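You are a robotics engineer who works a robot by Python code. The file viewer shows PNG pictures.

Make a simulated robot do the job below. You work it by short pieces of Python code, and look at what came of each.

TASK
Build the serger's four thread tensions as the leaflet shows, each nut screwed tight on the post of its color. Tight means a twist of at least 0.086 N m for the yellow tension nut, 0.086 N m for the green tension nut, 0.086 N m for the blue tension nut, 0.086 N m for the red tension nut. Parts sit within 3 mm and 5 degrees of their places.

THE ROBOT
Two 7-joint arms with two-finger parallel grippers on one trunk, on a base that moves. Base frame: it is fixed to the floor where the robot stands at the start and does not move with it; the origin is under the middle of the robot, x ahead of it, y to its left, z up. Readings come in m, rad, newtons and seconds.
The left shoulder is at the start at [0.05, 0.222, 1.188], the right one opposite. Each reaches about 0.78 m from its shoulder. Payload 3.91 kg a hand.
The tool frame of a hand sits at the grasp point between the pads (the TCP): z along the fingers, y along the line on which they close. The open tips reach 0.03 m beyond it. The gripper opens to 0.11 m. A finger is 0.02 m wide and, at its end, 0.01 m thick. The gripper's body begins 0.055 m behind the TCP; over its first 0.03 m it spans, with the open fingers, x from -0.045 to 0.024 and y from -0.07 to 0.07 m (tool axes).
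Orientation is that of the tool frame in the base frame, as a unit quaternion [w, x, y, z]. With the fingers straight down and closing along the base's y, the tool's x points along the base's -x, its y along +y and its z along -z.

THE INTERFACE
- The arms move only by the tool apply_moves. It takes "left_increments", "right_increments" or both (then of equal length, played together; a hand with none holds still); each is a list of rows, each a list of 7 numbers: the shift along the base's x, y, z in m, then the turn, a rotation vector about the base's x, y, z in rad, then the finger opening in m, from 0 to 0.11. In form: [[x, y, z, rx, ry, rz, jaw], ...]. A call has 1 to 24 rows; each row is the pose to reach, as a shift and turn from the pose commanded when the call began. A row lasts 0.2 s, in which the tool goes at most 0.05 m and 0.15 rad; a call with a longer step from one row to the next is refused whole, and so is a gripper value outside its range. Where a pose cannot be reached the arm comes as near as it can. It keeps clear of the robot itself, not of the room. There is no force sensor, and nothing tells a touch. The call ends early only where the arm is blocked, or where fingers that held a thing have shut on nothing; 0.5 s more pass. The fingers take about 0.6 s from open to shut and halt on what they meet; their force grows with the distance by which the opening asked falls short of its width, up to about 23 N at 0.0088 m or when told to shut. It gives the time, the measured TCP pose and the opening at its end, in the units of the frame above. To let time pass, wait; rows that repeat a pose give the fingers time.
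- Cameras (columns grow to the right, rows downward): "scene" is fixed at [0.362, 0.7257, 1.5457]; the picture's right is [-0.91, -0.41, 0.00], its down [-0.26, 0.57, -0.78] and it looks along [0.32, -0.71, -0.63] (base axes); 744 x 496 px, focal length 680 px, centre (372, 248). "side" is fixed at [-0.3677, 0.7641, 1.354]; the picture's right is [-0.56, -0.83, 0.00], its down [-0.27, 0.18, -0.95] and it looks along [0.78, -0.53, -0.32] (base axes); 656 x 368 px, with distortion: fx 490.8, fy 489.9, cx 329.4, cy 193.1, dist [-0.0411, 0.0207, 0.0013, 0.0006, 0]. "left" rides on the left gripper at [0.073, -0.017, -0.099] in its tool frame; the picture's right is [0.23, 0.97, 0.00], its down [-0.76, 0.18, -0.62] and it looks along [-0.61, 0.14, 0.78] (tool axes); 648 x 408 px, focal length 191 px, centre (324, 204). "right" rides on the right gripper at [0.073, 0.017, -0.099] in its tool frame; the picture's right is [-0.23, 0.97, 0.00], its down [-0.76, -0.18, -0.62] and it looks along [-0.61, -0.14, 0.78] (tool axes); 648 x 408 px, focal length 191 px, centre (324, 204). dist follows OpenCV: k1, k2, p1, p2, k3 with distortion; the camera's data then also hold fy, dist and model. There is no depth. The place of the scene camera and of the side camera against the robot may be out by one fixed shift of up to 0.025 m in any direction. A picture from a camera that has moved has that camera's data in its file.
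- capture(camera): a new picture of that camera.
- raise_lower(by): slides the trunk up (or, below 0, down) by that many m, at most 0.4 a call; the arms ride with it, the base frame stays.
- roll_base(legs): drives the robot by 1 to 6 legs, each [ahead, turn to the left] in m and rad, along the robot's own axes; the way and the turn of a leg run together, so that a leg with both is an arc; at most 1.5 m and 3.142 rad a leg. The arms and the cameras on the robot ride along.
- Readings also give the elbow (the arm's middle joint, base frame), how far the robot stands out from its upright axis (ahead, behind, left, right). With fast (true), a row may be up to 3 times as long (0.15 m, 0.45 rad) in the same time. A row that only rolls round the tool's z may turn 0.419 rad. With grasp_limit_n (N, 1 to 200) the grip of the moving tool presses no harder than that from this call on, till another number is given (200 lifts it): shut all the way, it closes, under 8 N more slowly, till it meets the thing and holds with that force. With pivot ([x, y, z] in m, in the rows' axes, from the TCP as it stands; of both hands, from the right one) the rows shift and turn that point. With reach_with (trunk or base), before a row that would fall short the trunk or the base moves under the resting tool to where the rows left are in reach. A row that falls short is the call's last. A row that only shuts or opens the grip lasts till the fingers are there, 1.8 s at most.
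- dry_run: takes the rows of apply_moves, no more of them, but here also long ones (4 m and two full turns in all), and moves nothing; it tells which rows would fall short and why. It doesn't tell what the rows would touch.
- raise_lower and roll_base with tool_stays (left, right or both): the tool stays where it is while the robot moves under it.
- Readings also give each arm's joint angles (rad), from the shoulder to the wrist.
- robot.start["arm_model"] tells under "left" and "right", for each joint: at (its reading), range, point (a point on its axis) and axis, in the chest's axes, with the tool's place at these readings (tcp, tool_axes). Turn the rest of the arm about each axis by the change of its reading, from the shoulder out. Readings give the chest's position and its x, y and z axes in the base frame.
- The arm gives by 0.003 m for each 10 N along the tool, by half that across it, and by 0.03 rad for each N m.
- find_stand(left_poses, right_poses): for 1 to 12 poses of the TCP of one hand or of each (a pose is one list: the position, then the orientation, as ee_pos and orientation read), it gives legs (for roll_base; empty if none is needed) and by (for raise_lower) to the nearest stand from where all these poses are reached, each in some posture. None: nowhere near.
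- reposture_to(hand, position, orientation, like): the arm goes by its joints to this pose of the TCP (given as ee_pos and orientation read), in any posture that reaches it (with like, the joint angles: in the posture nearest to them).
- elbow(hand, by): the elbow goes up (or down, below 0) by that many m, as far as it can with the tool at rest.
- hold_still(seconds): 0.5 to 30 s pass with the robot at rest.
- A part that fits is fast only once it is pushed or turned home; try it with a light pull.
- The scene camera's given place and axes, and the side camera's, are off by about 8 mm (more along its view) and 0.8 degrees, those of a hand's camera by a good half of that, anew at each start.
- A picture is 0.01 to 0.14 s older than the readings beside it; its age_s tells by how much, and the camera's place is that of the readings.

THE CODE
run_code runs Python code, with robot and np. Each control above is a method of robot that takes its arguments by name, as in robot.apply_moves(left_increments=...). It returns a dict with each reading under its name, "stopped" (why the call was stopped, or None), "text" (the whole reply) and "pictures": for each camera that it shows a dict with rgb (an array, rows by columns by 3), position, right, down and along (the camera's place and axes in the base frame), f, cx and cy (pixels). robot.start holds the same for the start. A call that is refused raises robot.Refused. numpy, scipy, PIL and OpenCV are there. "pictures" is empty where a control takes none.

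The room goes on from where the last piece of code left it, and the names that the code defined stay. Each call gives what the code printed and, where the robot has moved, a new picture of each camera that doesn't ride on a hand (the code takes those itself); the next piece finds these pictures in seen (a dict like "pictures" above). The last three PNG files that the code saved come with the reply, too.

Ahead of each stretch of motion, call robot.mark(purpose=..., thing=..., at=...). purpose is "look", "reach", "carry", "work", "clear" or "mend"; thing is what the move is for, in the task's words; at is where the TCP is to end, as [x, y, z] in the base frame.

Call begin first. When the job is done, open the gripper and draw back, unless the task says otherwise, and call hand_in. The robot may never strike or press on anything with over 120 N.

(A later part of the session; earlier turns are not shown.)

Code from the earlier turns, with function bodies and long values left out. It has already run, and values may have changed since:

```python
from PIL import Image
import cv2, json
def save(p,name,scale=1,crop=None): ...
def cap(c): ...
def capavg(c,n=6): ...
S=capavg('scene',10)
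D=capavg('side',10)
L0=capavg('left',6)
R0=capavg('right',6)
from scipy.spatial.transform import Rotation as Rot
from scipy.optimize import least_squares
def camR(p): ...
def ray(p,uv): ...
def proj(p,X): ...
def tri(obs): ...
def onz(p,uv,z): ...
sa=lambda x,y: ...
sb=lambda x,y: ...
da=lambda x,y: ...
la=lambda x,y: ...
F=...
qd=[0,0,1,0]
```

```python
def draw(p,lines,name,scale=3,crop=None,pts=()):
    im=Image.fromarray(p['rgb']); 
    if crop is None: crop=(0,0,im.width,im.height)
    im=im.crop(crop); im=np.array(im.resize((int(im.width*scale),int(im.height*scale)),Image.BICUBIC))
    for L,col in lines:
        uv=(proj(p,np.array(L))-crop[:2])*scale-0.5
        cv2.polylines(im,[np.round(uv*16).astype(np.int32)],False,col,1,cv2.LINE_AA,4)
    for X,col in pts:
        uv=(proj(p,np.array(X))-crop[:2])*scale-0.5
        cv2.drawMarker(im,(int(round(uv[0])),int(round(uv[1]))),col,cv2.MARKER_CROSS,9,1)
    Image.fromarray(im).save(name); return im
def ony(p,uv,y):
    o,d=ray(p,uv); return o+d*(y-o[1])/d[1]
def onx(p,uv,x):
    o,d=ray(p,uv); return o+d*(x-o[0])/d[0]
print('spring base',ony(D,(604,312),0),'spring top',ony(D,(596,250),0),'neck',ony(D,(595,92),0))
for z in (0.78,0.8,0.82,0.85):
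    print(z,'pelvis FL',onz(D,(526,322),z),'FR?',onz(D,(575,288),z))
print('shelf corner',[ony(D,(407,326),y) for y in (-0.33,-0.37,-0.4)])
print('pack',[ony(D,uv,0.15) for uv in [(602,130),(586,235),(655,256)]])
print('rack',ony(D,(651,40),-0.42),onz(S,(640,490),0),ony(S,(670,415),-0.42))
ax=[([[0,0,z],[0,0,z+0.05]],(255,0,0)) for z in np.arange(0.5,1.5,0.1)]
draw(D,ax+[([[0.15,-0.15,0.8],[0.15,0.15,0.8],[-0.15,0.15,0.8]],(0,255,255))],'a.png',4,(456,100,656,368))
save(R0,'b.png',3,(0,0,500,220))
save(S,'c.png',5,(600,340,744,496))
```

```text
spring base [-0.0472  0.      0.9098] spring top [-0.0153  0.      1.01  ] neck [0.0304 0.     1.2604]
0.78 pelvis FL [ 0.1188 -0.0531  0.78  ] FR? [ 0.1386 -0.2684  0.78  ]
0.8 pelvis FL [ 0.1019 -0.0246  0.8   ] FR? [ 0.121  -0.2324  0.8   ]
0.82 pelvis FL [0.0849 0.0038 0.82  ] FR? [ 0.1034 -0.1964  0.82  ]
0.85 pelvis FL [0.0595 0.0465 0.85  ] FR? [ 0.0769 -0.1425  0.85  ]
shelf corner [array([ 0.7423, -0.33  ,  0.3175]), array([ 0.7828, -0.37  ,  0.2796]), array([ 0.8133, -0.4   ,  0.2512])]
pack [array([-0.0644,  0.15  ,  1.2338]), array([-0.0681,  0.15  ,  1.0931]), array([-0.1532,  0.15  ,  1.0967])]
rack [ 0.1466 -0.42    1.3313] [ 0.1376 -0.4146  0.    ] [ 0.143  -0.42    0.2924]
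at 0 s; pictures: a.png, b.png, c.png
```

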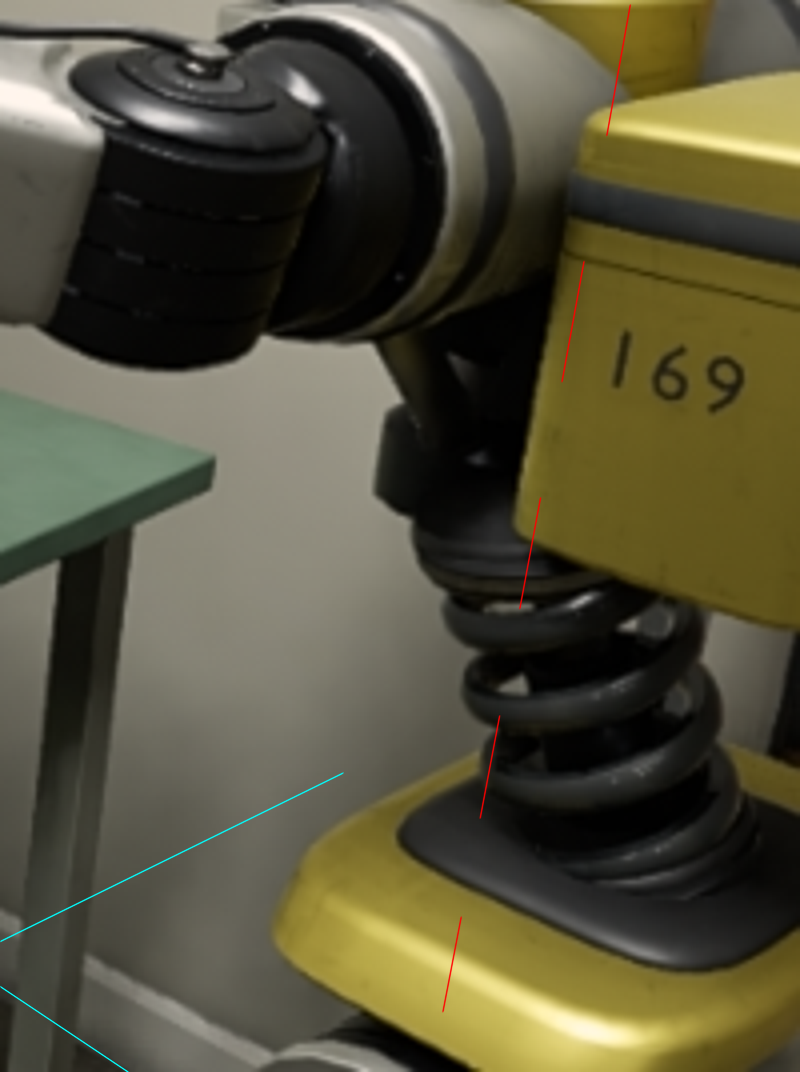

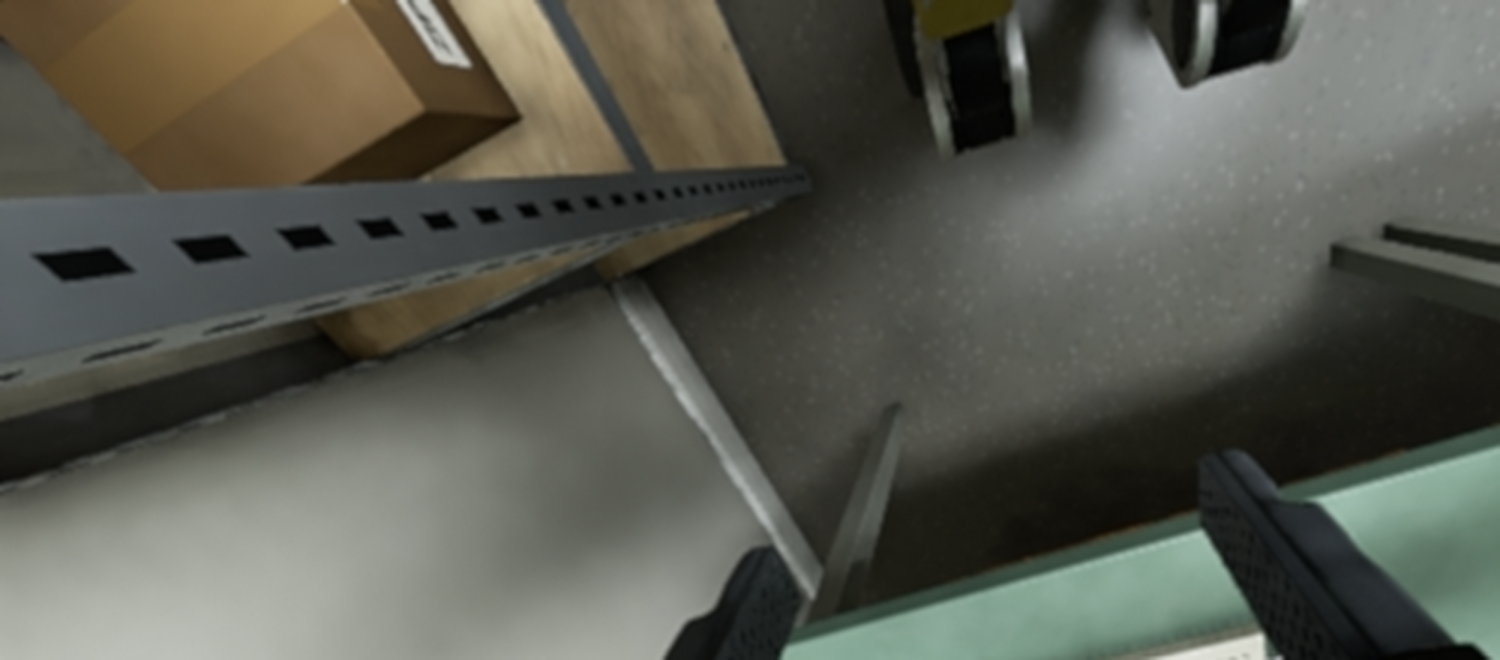

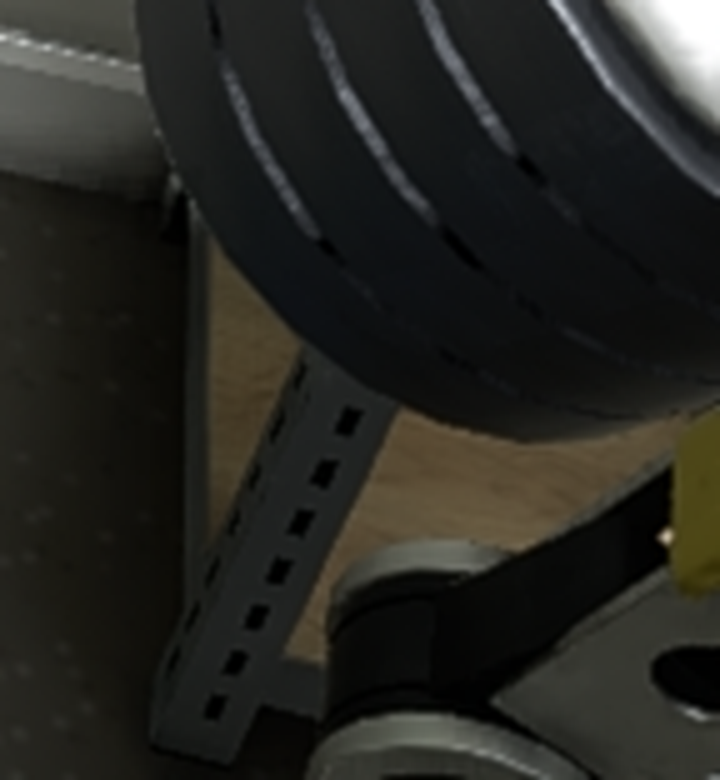

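```python
AM=robot.start['arm_model']['right']
def fk(q,AM=AM):
    R=np.eye(3);t=np.zeros(3);pts=[]
    for i in range(7):
        p=np.array(AM['point'][i]);a=np.array(AM['axis'][i]);a/=np.linalg.norm(a)
        pts.append(R@p+t)
        Ri=Rot.from_rotvec(a*(q[i]-AM['at'][i])).as_matrix()
        t=t+R@(p-Ri@p);R=R@Ri
    return R@np.array(AM['tcp'])+t,R@np.array(AM['tool_axes']).T,np.array(pts)
for q4 in (0.035,0.15,0.3,0.4,0.5,2.3,2.4,2.45,2.513):
    q=list(AM['at']);q[3]=q4;_,_,pts=fk(q);print(q4,np.linalg.norm(pts[5]-pts[1]))
p0=np.array(robot.start['right_ee_pos'])
Sh=np.array([0.05,-0.223])
def test(r,az,z,yaw=-190):
    tgt=np.r_[Sh+r*np.array([np.cos(np.radians(az)),np.sin(np.radians(az))]),z]
    mid=np.r_[Sh+0.35*np.array([1,0]),0.98]
    rows=[list((mid-p0)*.5)+[0,0,np.radians(yaw/2),0.04],list(mid-p0)+[0,0,np.radians(yaw),0.04],list(tgt-p0)+[0,0,np.radians(yaw),0.04]]
    return robot.dry_run(right_increments=rows)
for r,az,z in [(0.55,-20,0.85),(0.565,-20,0.85),(0.58,-20,0.85),(0.595,-20,0.85),(0.23,-10,0.93),(0.215,-10,0.93),(0.2,-10,0.93),(0.185,-10,0.93)]:
    print(r,az,z,test(r,az,z)['text'])
```

```text
0.035 0.5862259580978751
0.15 0.5869663667054991
0.3 0.5850176397125704
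0.4 0.5818902169419073
0.5 0.5773087710999125
2.3 0.2758558757130251
2.4 0.2496335005367468
2.45 0.23628598204541923
2.513 0.21926105686726746
0.55 -20 0.85 every row is in reach
0.565 -20 0.85 every row is in reach
0.58 -20 0.85 right hand would fall short: row 3 (row 3: the arm is stretched; short by 0.011 m and 0.0 rad; the last pose is in reach with the trunk moved by -0.05 m; with reach_with the robot looks for a place from which the rows are in reach)
0.595 -20 0.85 right hand would fall short: row 3 (row 3: the arm is stretched; short by 0.027 m and 0.0 rad; no clear posture reaches the last pose from here; it does with the base 0.1 m ahead and 0.0 to the left; it does with the tool turned by [-0.087, -0.524, 0.0] rad about the base axes; with reach_with the robot looks for a place from which the rows are in reach)
0.23 -10 0.93 every row is in reach
0.215 -10 0.93 every row is in reach
0.2 -10 0.93 right hand would fall short: row 3 (row 3: joint 4 at its end (1 is at the shoulder); short by 0.012 m and 0.0 rad; the last pose is in reach with the trunk moved by 0.05 m; with reach_with the robot looks for a place from which the rows are in reach)
0.185 -10 0.93 right hand would fall short: row 3 (row 3: joint 4 at its end (1 is at the shoulder); short by 0.031 m and 0.0 rad; the last pose is in reach with the trunk moved by 0.05 m; with reach_with the robot looks for a place from which the rows are in reach)
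at 0 s; pictures: scene, side
```

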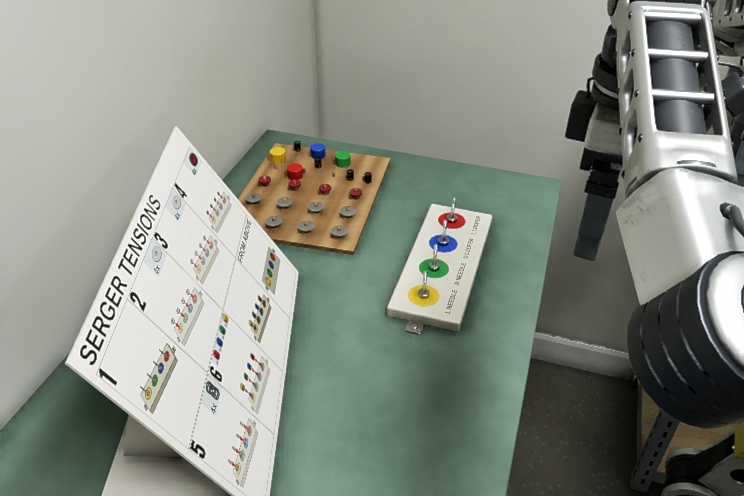

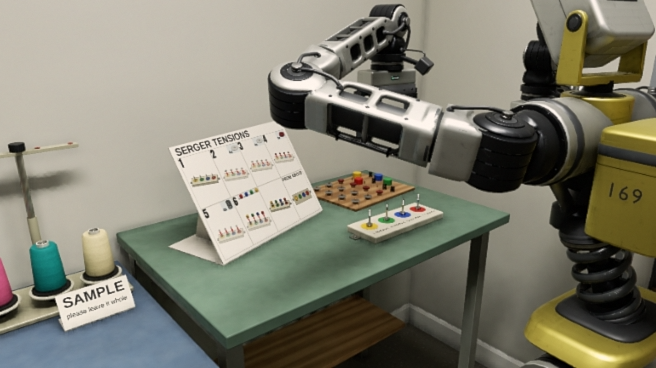

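```python
save(R0,'a.png',6,(190,135,450,275))
save(S,'b.png',6,(550,60,650,280))
save(R0,'c.png',6,(490,190,648,370))
```

```text
at 0 s; pictures: a.png, b.png, c.png
```

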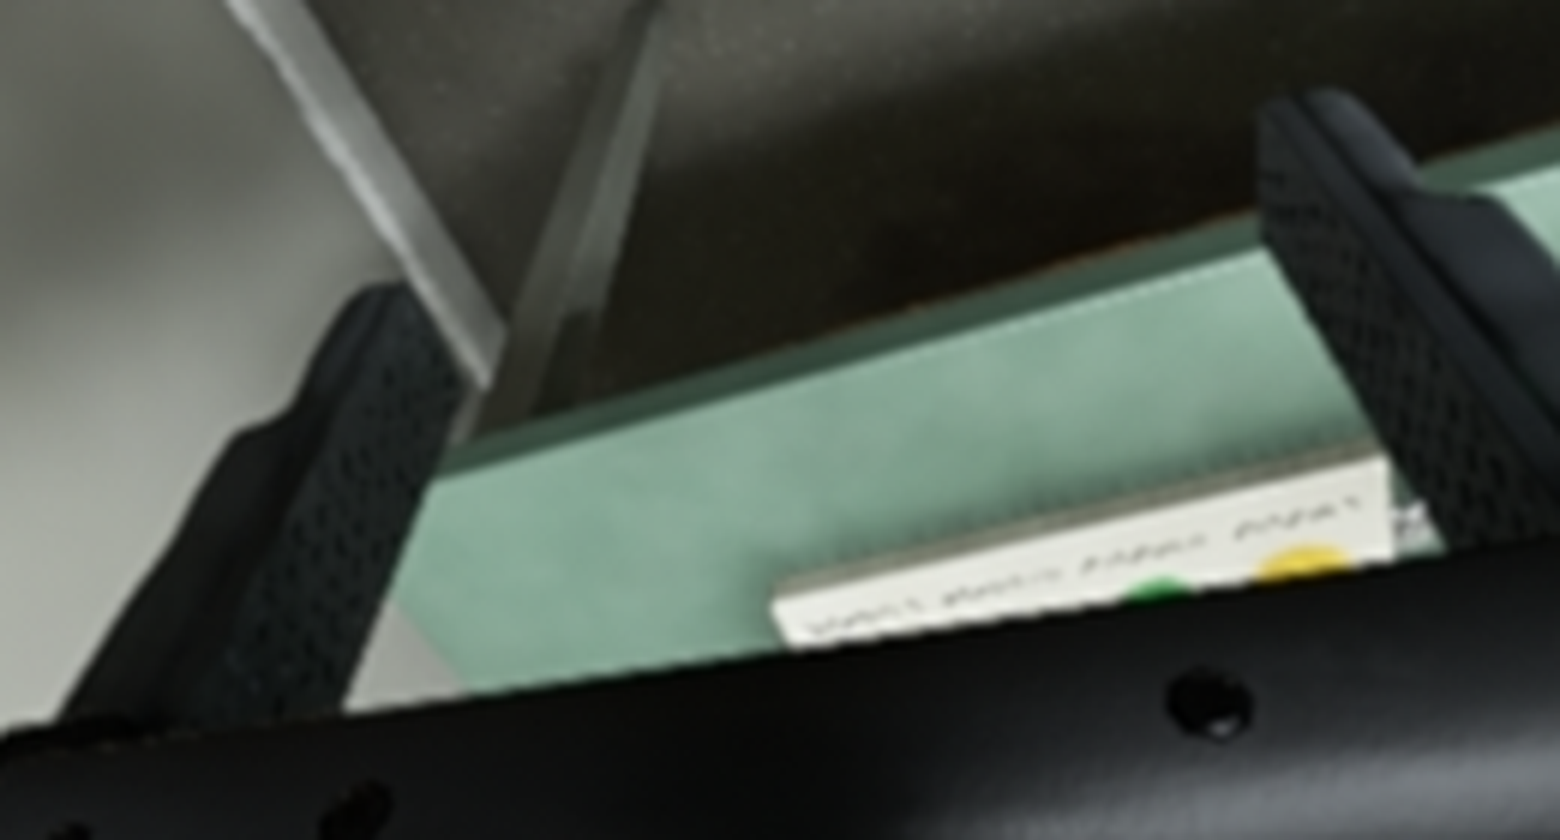

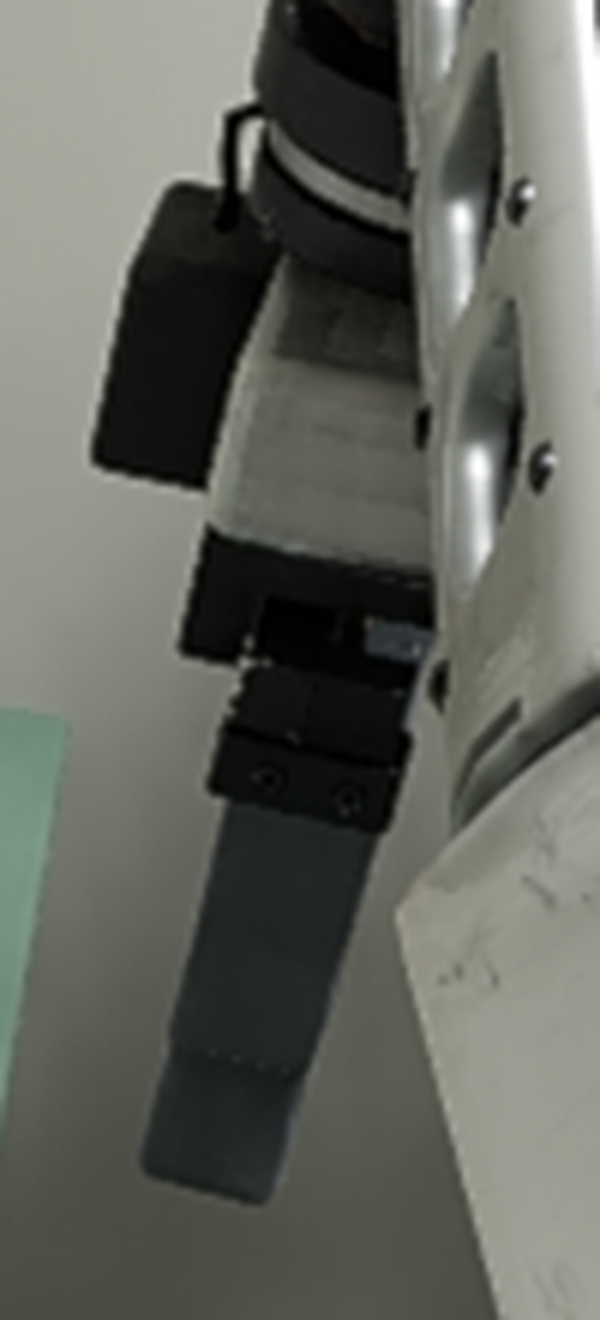

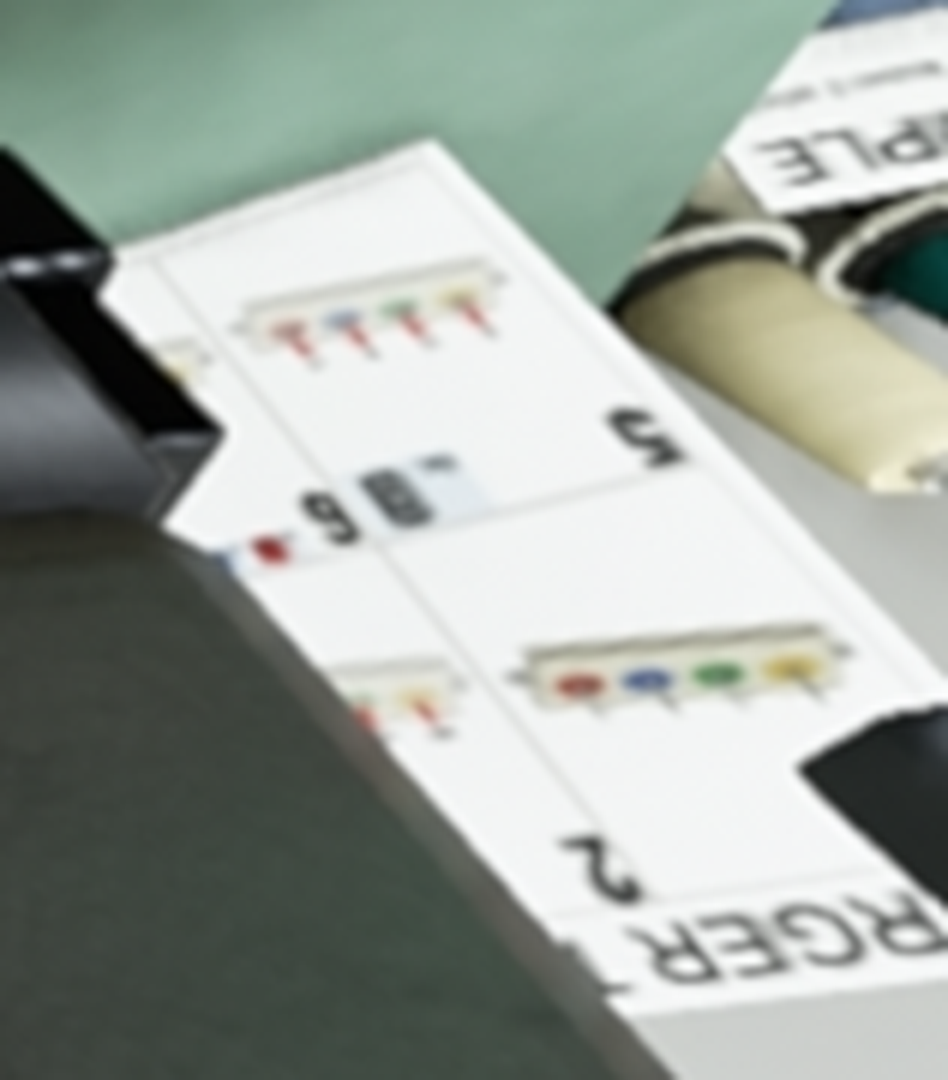

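```python
def adj(p,d):
    q=dict(p);R=Rot.from_rotvec(d[3:6]).as_matrix()@camR(p)
    q['position']=np.array(p['position'])+d[:3];q['right'],q['down'],q['along']=R.T;return q
ra=lambda x,y:(190+x/6,135+y/6)
obs=[]
for k,(s,d,l) in F.items():
    if k=='leafTR':continue
    obs+=[(k,0,s),(k,1,d)]+([(k,2,l)] if l else [])
obs+=[('pc2',3,ra(1388,455)),('pc3',3,ra(768,602)),('tFR',0,(560.7,179.5)),('tFR',1,(510,214)),('tFR',2,(32,79.5)),('tFL',1,(227,338)),('tFL',2,(475,132)),('tBR',0,(268,129.5)),('tBR',1,da(592,88)),
('leafBL',1,(150+442/6,110+928/6)),('leafBL',3,(490+432/6,190+140/6))]
names=list(dict.fromkeys(o[0] for o in obs));cams0=[S,D,L0,R0]
X0=np.array([tri([(cams0[c],uv) for k,c,uv in obs if k==n])[0] for n in names])
groups=[['ringY','ringG','ringB','ringR','pc1','pc2','pc3','pc4'],['d00','d01','d02','d10','d11','d12','d13'],['tFR','tFL','tBR'],['f0','f1','f2','f3'],['bc1','bc2']]
def res(x):
    d=x[:24].reshape(4,6);sh=x[24:27];X=dict(zip(names,x[27:].reshape(-1,3)))
    cs=[adj(c,d[i]+(np.r_[sh,0,0,0] if i<2 else 0)) for i,c in enumerate(cams0)]
    r=[(proj(cs[c],X[k])-uv)/0.5 for k,c,uv in obs]
    r+=[d[:2,:3].ravel()/0.006,d[:2,3:].ravel()/0.009,d[2:,:3].ravel()/0.003,d[2:,3:].ravel()/0.005,sh/0.012]
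    for g in groups:
        z=np.array([X[k][2] for k in g]);r.append((z-z.mean())/0.0005)
    r.append((proj(cs[0],[0.3787,0.1383-0.055,1.139])-[550+203/6,60+1190/6])/2)
    return np.concatenate(r)
sol=least_squares(res,np.r_[np.zeros(27),X0.ravel()],loss='soft_l1',x_scale=0.01)
print(sol.cost,sol.x[:24].reshape(4,6),sol.x[24:27])
XE=dict(zip(names,sol.x[27:].reshape(-1,3)))
for k in XE:print(k,XE[k])
dS=sol.x[:6]+np.r_[sol.x[24:27],0,0,0]; dD=sol.x[6:12]+np.r_[sol.x[24:27],0,0,0]
Da=adj(D,dD)
print('spring base',ony(Da,(604,312),0),'neck',ony(Da,(595,92),0))
for y in (0.08,0.11,0.14): print('pelvis FL',ony(Da,(524,333),y),'RL',ony(Da,(620,366),y))
print('rack',onz(adj(R0,sol.x[18:24]),(269,60),0),onz(adj(S,dS),(640,490),0))
```

```text
54.086783330106456 [[-0.0059 -0.0028  0.0021  0.0077  0.0071 -0.0005]
 [ 0.0048  0.0006 -0.0014  0.0058 -0.0015  0.0119]
 [-0.0048 -0.0028  0.0055  0.0054  0.0028 -0.006 ]
 [-0.0006 -0.0005  0.0019 -0.0031 -0.0012  0.0014]] [-0.0018 -0.0099  0.0026]
ringY [0.5864 0.0023 0.8453]
ringG [ 0.5942 -0.0636  0.8452]
ringB [ 0.6017 -0.1291  0.8451]
ringR [ 0.609  -0.1934  0.8452]
tipY [0.5863 0.0023 0.8936]
tipG [ 0.5944 -0.0635  0.8929]
tipB [ 0.6017 -0.1279  0.8929]
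tipR [ 0.609  -0.1926  0.8926]
pc1 [0.6262 0.0477 0.8449]
pc2 [0.5182 0.0349 0.8452]
pc3 [ 0.55   -0.2373  0.8451]
pc4 [ 0.6581 -0.2267  0.845 ]
bc1 [ 0.7327 -0.0611  0.8333]
bc2 [ 0.7906 -0.3519  0.8333]
nutY [ 0.9882 -0.2542  0.8525]
nutB [ 0.9247 -0.3011  0.8524]
nutG [ 0.8662 -0.2941  0.8528]
nutR [ 0.9303 -0.2185  0.8516]
d00 [ 0.7731 -0.0887  0.8433]
d01 [ 0.8302 -0.0778  0.8433]
d02 [ 0.8875 -0.067   0.8432]
d10 [ 0.7839 -0.1452  0.8433]
d11 [ 0.8412 -0.1343  0.8432]
d12 [ 0.8983 -0.1232  0.8432]
d13 [ 0.9559 -0.1119  0.8432]
f0 [ 0.7955 -0.2025  0.8448]
f1 [ 0.8526 -0.1914  0.8447]
f2 [ 0.9095 -0.1802  0.8447]
f3 [ 0.9671 -0.1695  0.8447]
s0 [ 0.7959 -0.2558  0.8433]
s1 [ 0.8314 -0.2526  0.8418]
s2 [ 0.9058 -0.2649  0.8422]
s3 [ 0.9722 -0.3023  0.842 ]
leafBR [0.7914 0.019  0.8302]
leafTL [0.7624 0.4595 1.0899]
tFR [ 0.4698 -0.435   0.8211]
tFL [0.3648 0.4981 0.821 ]
tBR [ 1.081  -0.3664  0.8212]
leafBL [0.6257 0.399  0.829 ]
spring base [-0.0357  0.      0.9088] neck [0.0404 0.     1.2583]
pelvis FL [0.051  0.08   0.8499] RL [-0.1076  0.08    0.8843]
pelvis FL [0.0325 0.11   0.8724] RL [-0.1191  0.11    0.9052]
pelvis FL [0.014  0.14   0.8948] RL [-0.1305  0.14    0.9262]
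rack [ 0.1349 -0.4099  0.    ] [ 0.1187 -0.4136  0.    ]
at 0 s; pictures: none, as the robot has not moved
```

```python
def simlegs(legs,st=(0,0,0),n=20):
    x,y,h=st;out=[]
    for a,t in legs:
        for i in range(n):
            x+=a/n*np.cos(h+t/n/2);y+=a/n*np.sin(h+t/n/2);h+=t/n;out.append((x,y,h))
    return np.array(out)
def segd(p,a,b):
    t=np.clip((p-a)@(b-a)/((b-a)@(b-a)),0,1);return np.linalg.norm(p-a-t*(b-a))
legs=[[0.08,-0.06],[0.08,-0.42],[0.125,0],[0.045,0.71]]
tr=simlegs(legs)
for x,y,h in tr[::5].tolist()+[tr[-1].tolist()]:
    Rz=np.array([[np.cos(h),-np.sin(h)],[np.sin(h),np.cos(h)]]);w=lambda v:Rz@v+[x,y]
    rack=[np.array([0.14+0.12*t,-0.405-t]) for t in np.linspace(0,0.3,7)]
    print(np.round([x,y,h],3),'arm-rack',round(min(segd(k,w([0.05,-0.223]),w([0.289,-0.40])) for k in rack),3),'S',w([0.05,-0.222]),'pack',w([-0.293,-0.17]),'packL',w([-0.293,0.17]),'Lhand',w([-0.04,0.37]))
def smooth(n): 
    t=np.arange(1,n+1)/n; return 0.35*t+0.65*(3*t*t-2*t**3)
pl=np.array(robot.start['left_ee_pos']);c1=np.array([0.18,0.33,1.0]);pe=np.array([-0.04,0.37,0.58])
rowsL=[list((1-s)**2*pl+2*s*(1-s)*c1+s*s*pe-pl)+[0,0,0.9*s,0.11] for s in smooth(23)]
print(np.linalg.norm(np.diff(np.array(rowsL)[:,:3],axis=0),axis=1).max(),robot.dry_run(left_increments=rowsL)['text'])
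```

```text
[ 0.004 -0.    -0.003] arm-rack 0.094 S [ 0.0533 -0.2222] pack [-0.2895 -0.1691] packL [-0.2885  0.1709] Lhand [-0.0349  0.3701]
[ 0.024 -0.    -0.018] arm-rack 0.101 S [ 0.07   -0.2231] pack [-0.272  -0.1649] packL [-0.2659  0.175 ] Lhand [-0.0093  0.3704]
[ 0.044 -0.001 -0.033] arm-rack 0.108 S [ 0.0866 -0.2243] pack [-0.2545 -0.161 ] packL [-0.2432  0.1788] Lhand [0.0162 0.3704]
[ 0.064 -0.002 -0.048] arm-rack 0.115 S [ 0.1033 -0.2257] pack [-0.2368 -0.1573] packL [-0.2205  0.1823] Lhand [0.0418 0.37  ]
[ 0.084 -0.003 -0.081] arm-rack 0.117 S [ 0.1158 -0.228 ] pack [-0.2219 -0.1484] packL [-0.1943  0.1905] Lhand [0.074  0.3693]
[ 0.104 -0.005 -0.186] arm-rack 0.096 S [ 0.1118 -0.2328] pack [-0.2156 -0.1182] packL [-0.1528  0.2159] Lhand [0.1329 0.3657]
[ 0.123 -0.01  -0.291] arm-rack 0.074 S [ 0.1074 -0.2371] pack [-0.2063 -0.0889] packL [-0.1087  0.2369] Lhand [0.191  0.3559]
[ 0.142 -0.017 -0.396] arm-rack 0.051 S [ 0.1025 -0.2409] pack [-0.1939 -0.0606] packL [-0.0627  0.2531] Lhand [0.2478 0.34  ]
[ 0.162 -0.026 -0.48 ] arm-rack 0.036 S [ 0.1039 -0.2465] pack [-0.1764 -0.042 ] packL [-0.0194  0.2596] Lhand [0.2974 0.3202]
[ 0.19  -0.041 -0.48 ] arm-rack 0.055 S [ 0.1316 -0.2609] pack [-0.1486 -0.0564] packL [0.0084 0.2452] Lhand [0.3251 0.3058]
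[ 0.217 -0.055 -0.48 ] arm-rack 0.073 S [ 0.1593 -0.2753] pack [-0.1209 -0.0708] packL [0.0361 0.2308] Lhand [0.3528 0.2913]
[ 0.245 -0.07  -0.48 ] arm-rack 0.092 S [ 0.187  -0.2898] pack [-0.0932 -0.0852] packL [0.0638 0.2163] Lhand [0.3806 0.2769]
[ 0.269 -0.082 -0.445] arm-rack 0.116 S [ 0.2191 -0.3042] pack [-0.0683 -0.1098] packL [0.078  0.1972] Lhand [0.3924 0.2689]
[ 0.28  -0.086 -0.267] arm-rack 0.158 S [ 0.2696 -0.3135] pack [-0.0476 -0.1729] packL [0.0421 0.1551] Lhand [0.3389 0.2812]
[ 0.291 -0.088 -0.09 ] arm-rack 0.202 S [ 0.3209 -0.3138] pack [-0.0161 -0.2313] packL [0.0143 0.1073] Lhand [0.2842 0.2839]
[ 0.302 -0.088  0.088] arm-rack 0.252 S [ 0.3715 -0.305 ] pack [ 0.0253 -0.2833] packL [-0.0046  0.0554] Lhand [0.2298 0.2768]
[ 0.311 -0.087  0.23 ] arm-rack 0.293 S [ 0.4104 -0.2916] pack [ 0.0646 -0.3191] packL [-0.013   0.0119] Lhand [0.1878 0.2643]
0.04490288254777976 left hand would fall short: row 8, 9, 10, 11, 12, 13, 14, 15, 16, 17, 18, 19, 20, 21, 22, 23 (row 8: joint 4 at its end (1 is at the shoulder); short by 0.01 m and 0.017 rad; another posture of the arm reaches the last pose; with reach_with the robot looks for a place from which the rows are in reach)
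at 0 s; pictures: scene, side
```

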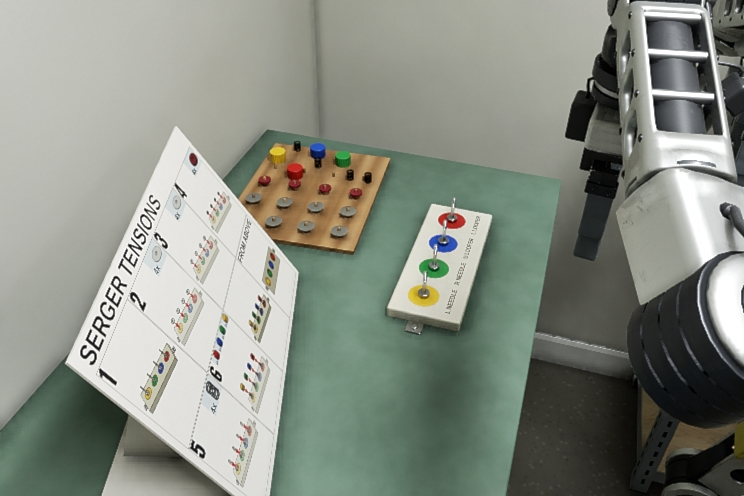

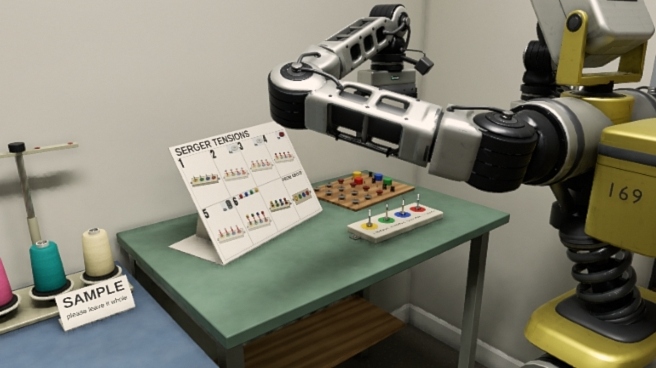

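```python
legs=[[0.10,-0.11],[0.10,-0.16],[0.05,0]]
tr=simlegs(legs+[[0.05,0.52]])
m=[]
for x,y,h in tr:
    Rz=np.array([[np.cos(h),-np.sin(h)],[np.sin(h),np.cos(h)]]);w=lambda v:Rz@v+[x,y]
    m.append(min(segd(k,w([0.05,-0.223]),w([0.289,-0.40])) for k in rack))
print(min(m),tr[-1],w([0.05,-0.222]))
assert min(m)>0.09
robot.mark(purpose='reach',thing='tension discs on the parts board',at=[0.57,-0.125,1.105])
r=robot.roll_base(legs=legs);print(r['text'])
LOG=[]
def snap(r,tag='',n=3,fixed=False):
    e={'tag':tag,'r':{k:v for k,v in r.items() if k!='pictures'},'p':capavg('right',n)}
    if fixed: e['S']=capavg('scene',n); e['D']=capavg('side',n)
    LOG.append(e);return e
e=snap(r,'roll1',fixed=True); L1=capavg('left',3)
save(e['p'],'a.png',2);save(L1,'b.png',2)
```

```text
0.09373365335832357 [ 0.2955 -0.0382  0.25  ] [ 0.3989 -0.2409]
clock: 2.7
left_ee_pos: [0.6475, -0.0038, 1.1697]
left_orientation: [0.0, 0.133, 0.991, 0.0]
left_width: 0.1102
left_joint angles: [1.808, 0.665, -1.272, 1.869, -1.243, 1.929, -1.847]
left_elbow: [0.627, 0.2617, 1.2525]
right_ee_pos: [0.4369, -0.2396, 1.1042]
right_orientation: [-0.001, 0.134, 0.991, 0.001]
right_width: 0.11
right_joint angles: [1.443, 0.696, -0.923, 2.473, -1.168, 1.99, -1.309]
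right_elbow: [0.4161, -0.5014, 1.1712]
trunk travel left (down, up): [-0.43, 0.052]
robot x, y, heading: [0.2432, -0.035, -0.266]
stands out: [0.425, 0.293, 0.456, 0.472]
chest position: [0.2439, -0.0369, 1.1893]
chest axes: [[0.9641, -0.2654, -0.0006], [0.2654, 0.9641, 0.0], [0.0006, -0.0001, 1.0]]
at 3 s; pictures: scene, side, a.png, b.png
```

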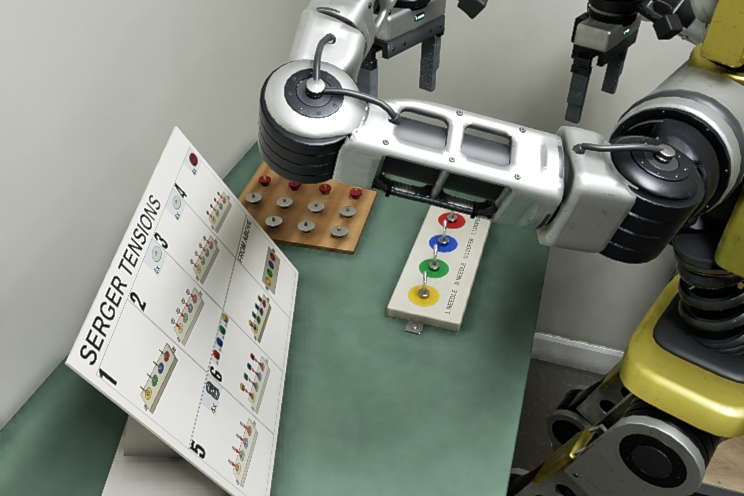

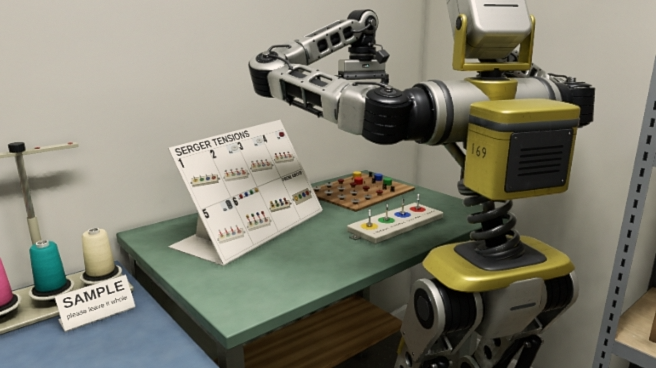

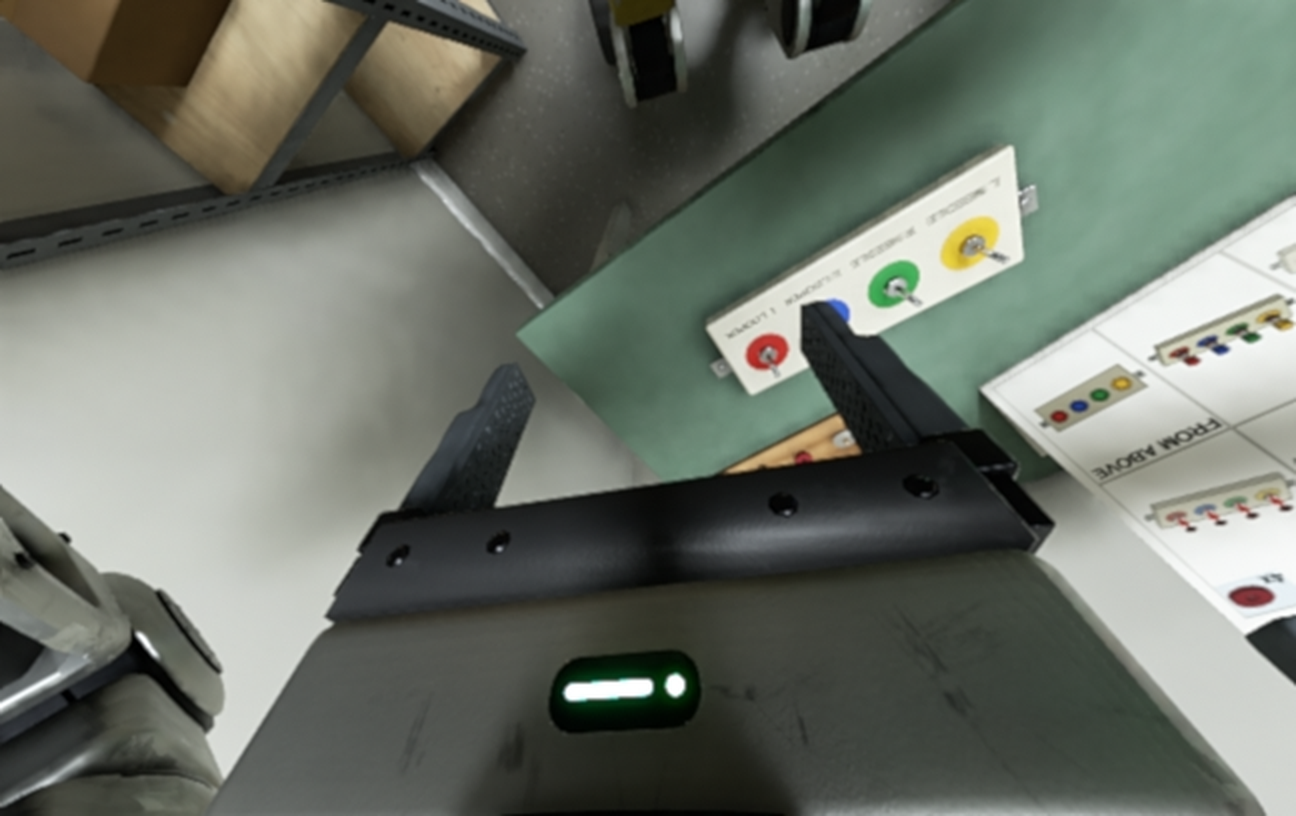

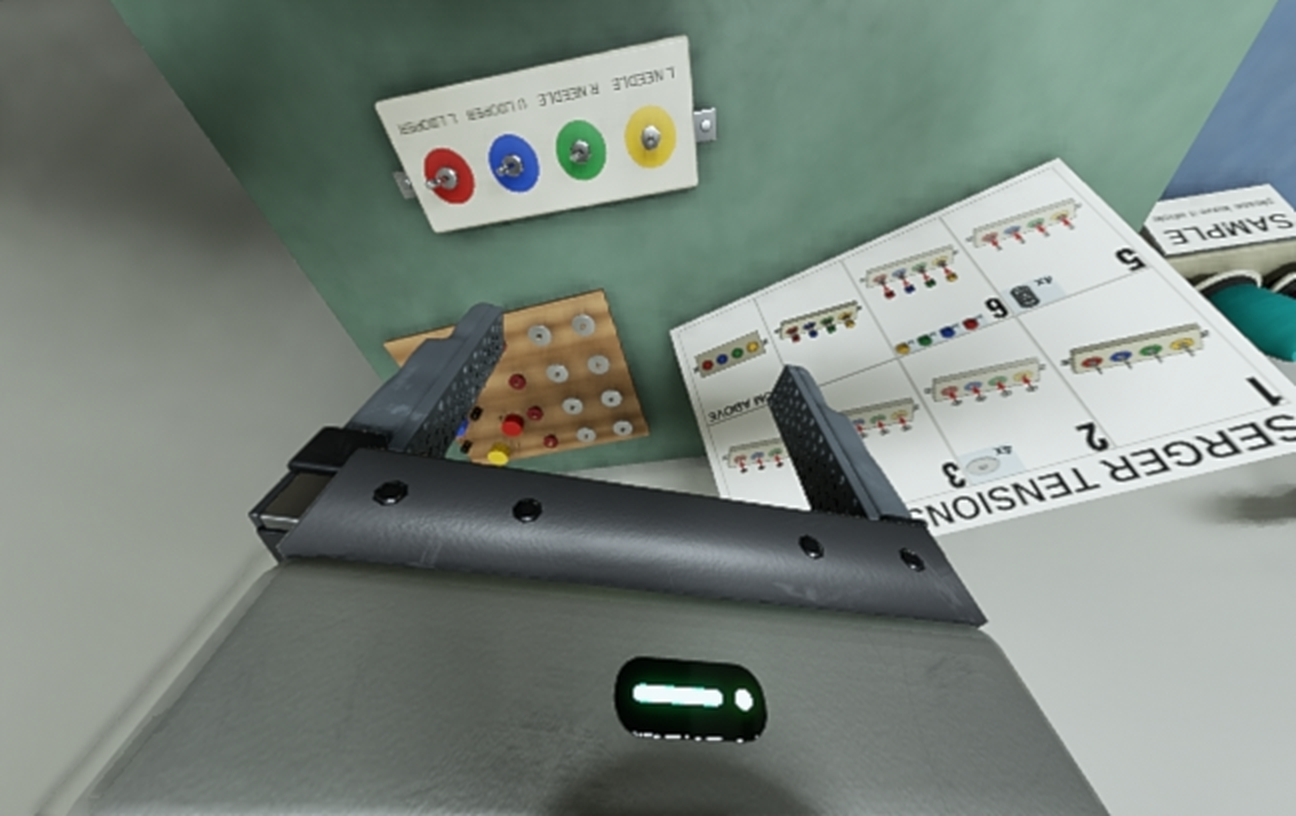

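```python
R1=e['p'];h2=lambda x,y:(x/2,y/2)
obs+=[('pc2',4,h2(687,36)),('pc1',4,h2(697,186)),('pc3',4,h2(374,103)),('pc4',4,h2(435,234)),('ringY',4,h2(650,137)),('ringG',4,h2(581,151)),('ringB',4,h2(514,164)),('ringR',4,h2(449,176)),
('bc1',4,h2(603,290)),('bc2',4,h2(384,343)),('d00',4,h2(583,324)),('d01',4,h2(597,364)),('d02',4,h2(610,398)),('d10',4,h2(539,335)),('d11',4,h2(557,373)),('d12',4,h2(572,406)),('d13',4,h2(586,435)),('f3',4,h2(551,441)),
('pc2',5,h2(1014,146)),('pc1',5,h2(1024,260)),('pc3',5,h2(706,326)),('pc4',5,h2(751,395)),('ringY',5,h2(970,243)),('ringG',5,h2(894,284)),('ringR',5,h2(767,352)),('tFR',5,h2(516,331)),('leafBR',5,h2(979,389)),('leafBR',4,h2(669,331)),('leafBL',4,h2(1058,158))]
cams0=[S,D,L0,R0,L1,R1]
def adjc(p,d):
    R=camR(p);return adj(p,np.r_[R@d[:3],R@d[3:6]])
def res(x):
    d=x[:24].reshape(4,6);sh=x[24:27];X=dict(zip(names,x[27:].reshape(-1,3)))
    cs=[adj(c,d[i]+np.r_[sh,0,0,0]) if i<2 else adjc(c,d[2+i%2]) for i,c in enumerate(cams0)]
    r=[(proj(cs[c],X[k])-uv)/0.5 for k,c,uv in obs]
    r+=[d[:2,:3].ravel()/0.006,d[:2,3:].ravel()/0.009,d[2:,:3].ravel()/0.003,d[2:,3:].ravel()/0.005,sh/0.012]
    for g in groups:
        z=np.array([X[k][2] for k in g]);r.append((z-z.mean())/0.0005)
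    r.append((proj(cs[0],[0.3787,0.1383-0.055,1.139])-[550+203/6,60+1190/6])/2)
    return np.concatenate(r)
sol=least_squares(res,sol.x,loss='soft_l1',x_scale=0.01)
print(sol.cost,sol.x[:24].reshape(4,6),sol.x[24:27])
XE=dict(zip(names,sol.x[27:].reshape(-1,3)))
for k in XE:print(k,XE[k])
dS=sol.x[:6]+np.r_[sol.x[24:27],0,0,0]; dD=sol.x[6:12]+np.r_[sol.x[24:27],0,0,0]
Sa=adj(S,dS);Da=adj(D,dD)
XE['d03']=onz(adjc(L1,sol.x[12:18]),h2(622,428),XE['d00'][2]);print(XE['d03'])
print('pelvis FL',tri([(Sa,(628,385)),(Da,(424,268))]),'hip',tri([(Sa,(648,463)),(Da,(423,308))]))
```

```text
69.88343115572086 [[ 0.0006 -0.0022  0.0006  0.0051  0.0126 -0.0015]
 [-0.0002  0.0012 -0.0006  0.0053  0.0005  0.0127]
 [-0.0021  0.     -0.0049  0.0011  0.0048  0.0075]
 [-0.0042  0.0016 -0.0028 -0.0011  0.0024 -0.0097]] [ 0.0016 -0.0036  0.0001]
ringY [0.5926 0.0031 0.8374]
ringG [ 0.6006 -0.0629  0.8375]
ringB [ 0.6084 -0.1294  0.8372]
ringR [ 0.6158 -0.1947  0.8373]
tipY [0.5934 0.0025 0.8858]
tipG [ 0.6013 -0.0634  0.8855]
tipB [ 0.6089 -0.129   0.8852]
tipR [ 0.6163 -0.1945  0.8849]
pc1 [0.6336 0.0482 0.8368]
pc2 [0.5257 0.0353 0.837 ]
pc3 [ 0.5574 -0.2406  0.8369]
pc4 [ 0.6661 -0.2288  0.8369]
bc1 [ 0.7395 -0.0596  0.8263]
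bc2 [ 0.7978 -0.3524  0.8263]
nutY [ 0.9952 -0.2528  0.8453]
nutB [ 0.9319 -0.3006  0.8451]
nutG [ 0.8734 -0.294   0.8455]
nutR [ 0.9374 -0.2173  0.8443]
d00 [ 0.7797 -0.0875  0.8358]
d01 [ 0.8373 -0.0767  0.8357]
d02 [ 0.8945 -0.0653  0.8357]
d10 [ 0.7909 -0.1447  0.8358]
d11 [ 0.8484 -0.1331  0.8357]
d12 [ 0.9056 -0.1219  0.8357]
d13 [ 0.963  -0.1099  0.8357]
f0 [ 0.8023 -0.2017  0.8378]
f1 [ 0.8595 -0.1902  0.8377]
f2 [ 0.9163 -0.1785  0.8377]
f3 [ 0.973  -0.1664  0.8378]
s0 [ 0.8031 -0.2559  0.8359]
s1 [ 0.8386 -0.2524  0.8344]
s2 [ 0.9129 -0.2642  0.8348]
s3 [ 0.9793 -0.3014  0.8347]
leafBR [0.799  0.02   0.8225]
leafTL [0.7698 0.4647 1.0841]
tFR [ 0.4746 -0.4367  0.8149]
tFL [0.3666 0.5039 0.8149]
tBR [ 1.0867 -0.3636  0.815 ]
leafBL [0.6262 0.4057 0.8244]
[ 0.9514 -0.0532  0.8358]
pelvis FL (array([0.2915, 0.0894, 0.8728]), [0.0047, 0.0047]) hip (array([0.2431, 0.1398, 0.8137]), [0.002, 0.002])
at 3 s; pictures: none, as the robot has not moved
```

```python
r=robot.roll_base(legs=[[0.056,0.52]]);print(r['text'])
e=snap(r,'roll2',fixed=True);L2=capavg('left',3)
C=np.array(r['chest position']);CA=np.array(r['chest axes']).T
ShR=C+CA@[0.05,-0.2222,0];ShL=C+CA@[0.05,0.2222,0];print(ShR,ShL)
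for k in ['ringR','ringB','ringG','ringY','d03','d13','f3','s3','nutY','nutR','nutB']:print(k,np.linalg.norm((XE[k]-ShR)[:2]))
save(e['p'],'a.png',2);save(L2['rgb'][::-1,::-1].copy(),'b.png',4,(130,130,500,350))
```

```text
clock: 4.8
left_ee_pos: [0.6298, 0.1912, 1.17]
left_orientation: [0.001, -0.127, 0.992, -0.002]
left_width: 0.1102
left_joint angles: [1.808, 0.665, -1.271, 1.869, -1.241, 1.93, -1.847]
left_elbow: [0.4813, 0.4119, 1.252]
right_ee_pos: [0.5651, -0.1181, 1.1041]
right_orientation: [0.0, -0.127, 0.992, 0.0]
right_width: 0.11
right_joint angles: [1.443, 0.696, -0.922, 2.475, -1.166, 1.99, -1.307]
right_elbow: [0.6763, -0.3546, 1.1689]
trunk travel left (down, up): [-0.43, 0.052]
robot x, y, heading: [0.3004, -0.0377, 0.25]
stands out: [0.424, 0.293, 0.457, 0.472]
chest position: [0.2987, -0.0376, 1.1874]
chest axes: [[0.9681, 0.2507, 0.0], [-0.2507, 0.9681, -0.0002], [-0.0001, 0.0001, 1.0]]
[ 0.4028 -0.2402  1.1874] [0.2914 0.19   1.1874]
ringR 0.2178143230732971
ringB 0.23348983375299842
ringG 0.2655899332072223
ringY 0.30854476707861833
d03 0.5796208243733287
d13 0.5751163671422855
f3 0.5749523468963973
s3 0.5796873750903357
nutY 0.5925481188962753
nutR 0.5350960011086372
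nutB 0.5325649051895236
at 5 s; pictures: scene, side, a.png, b.png
```

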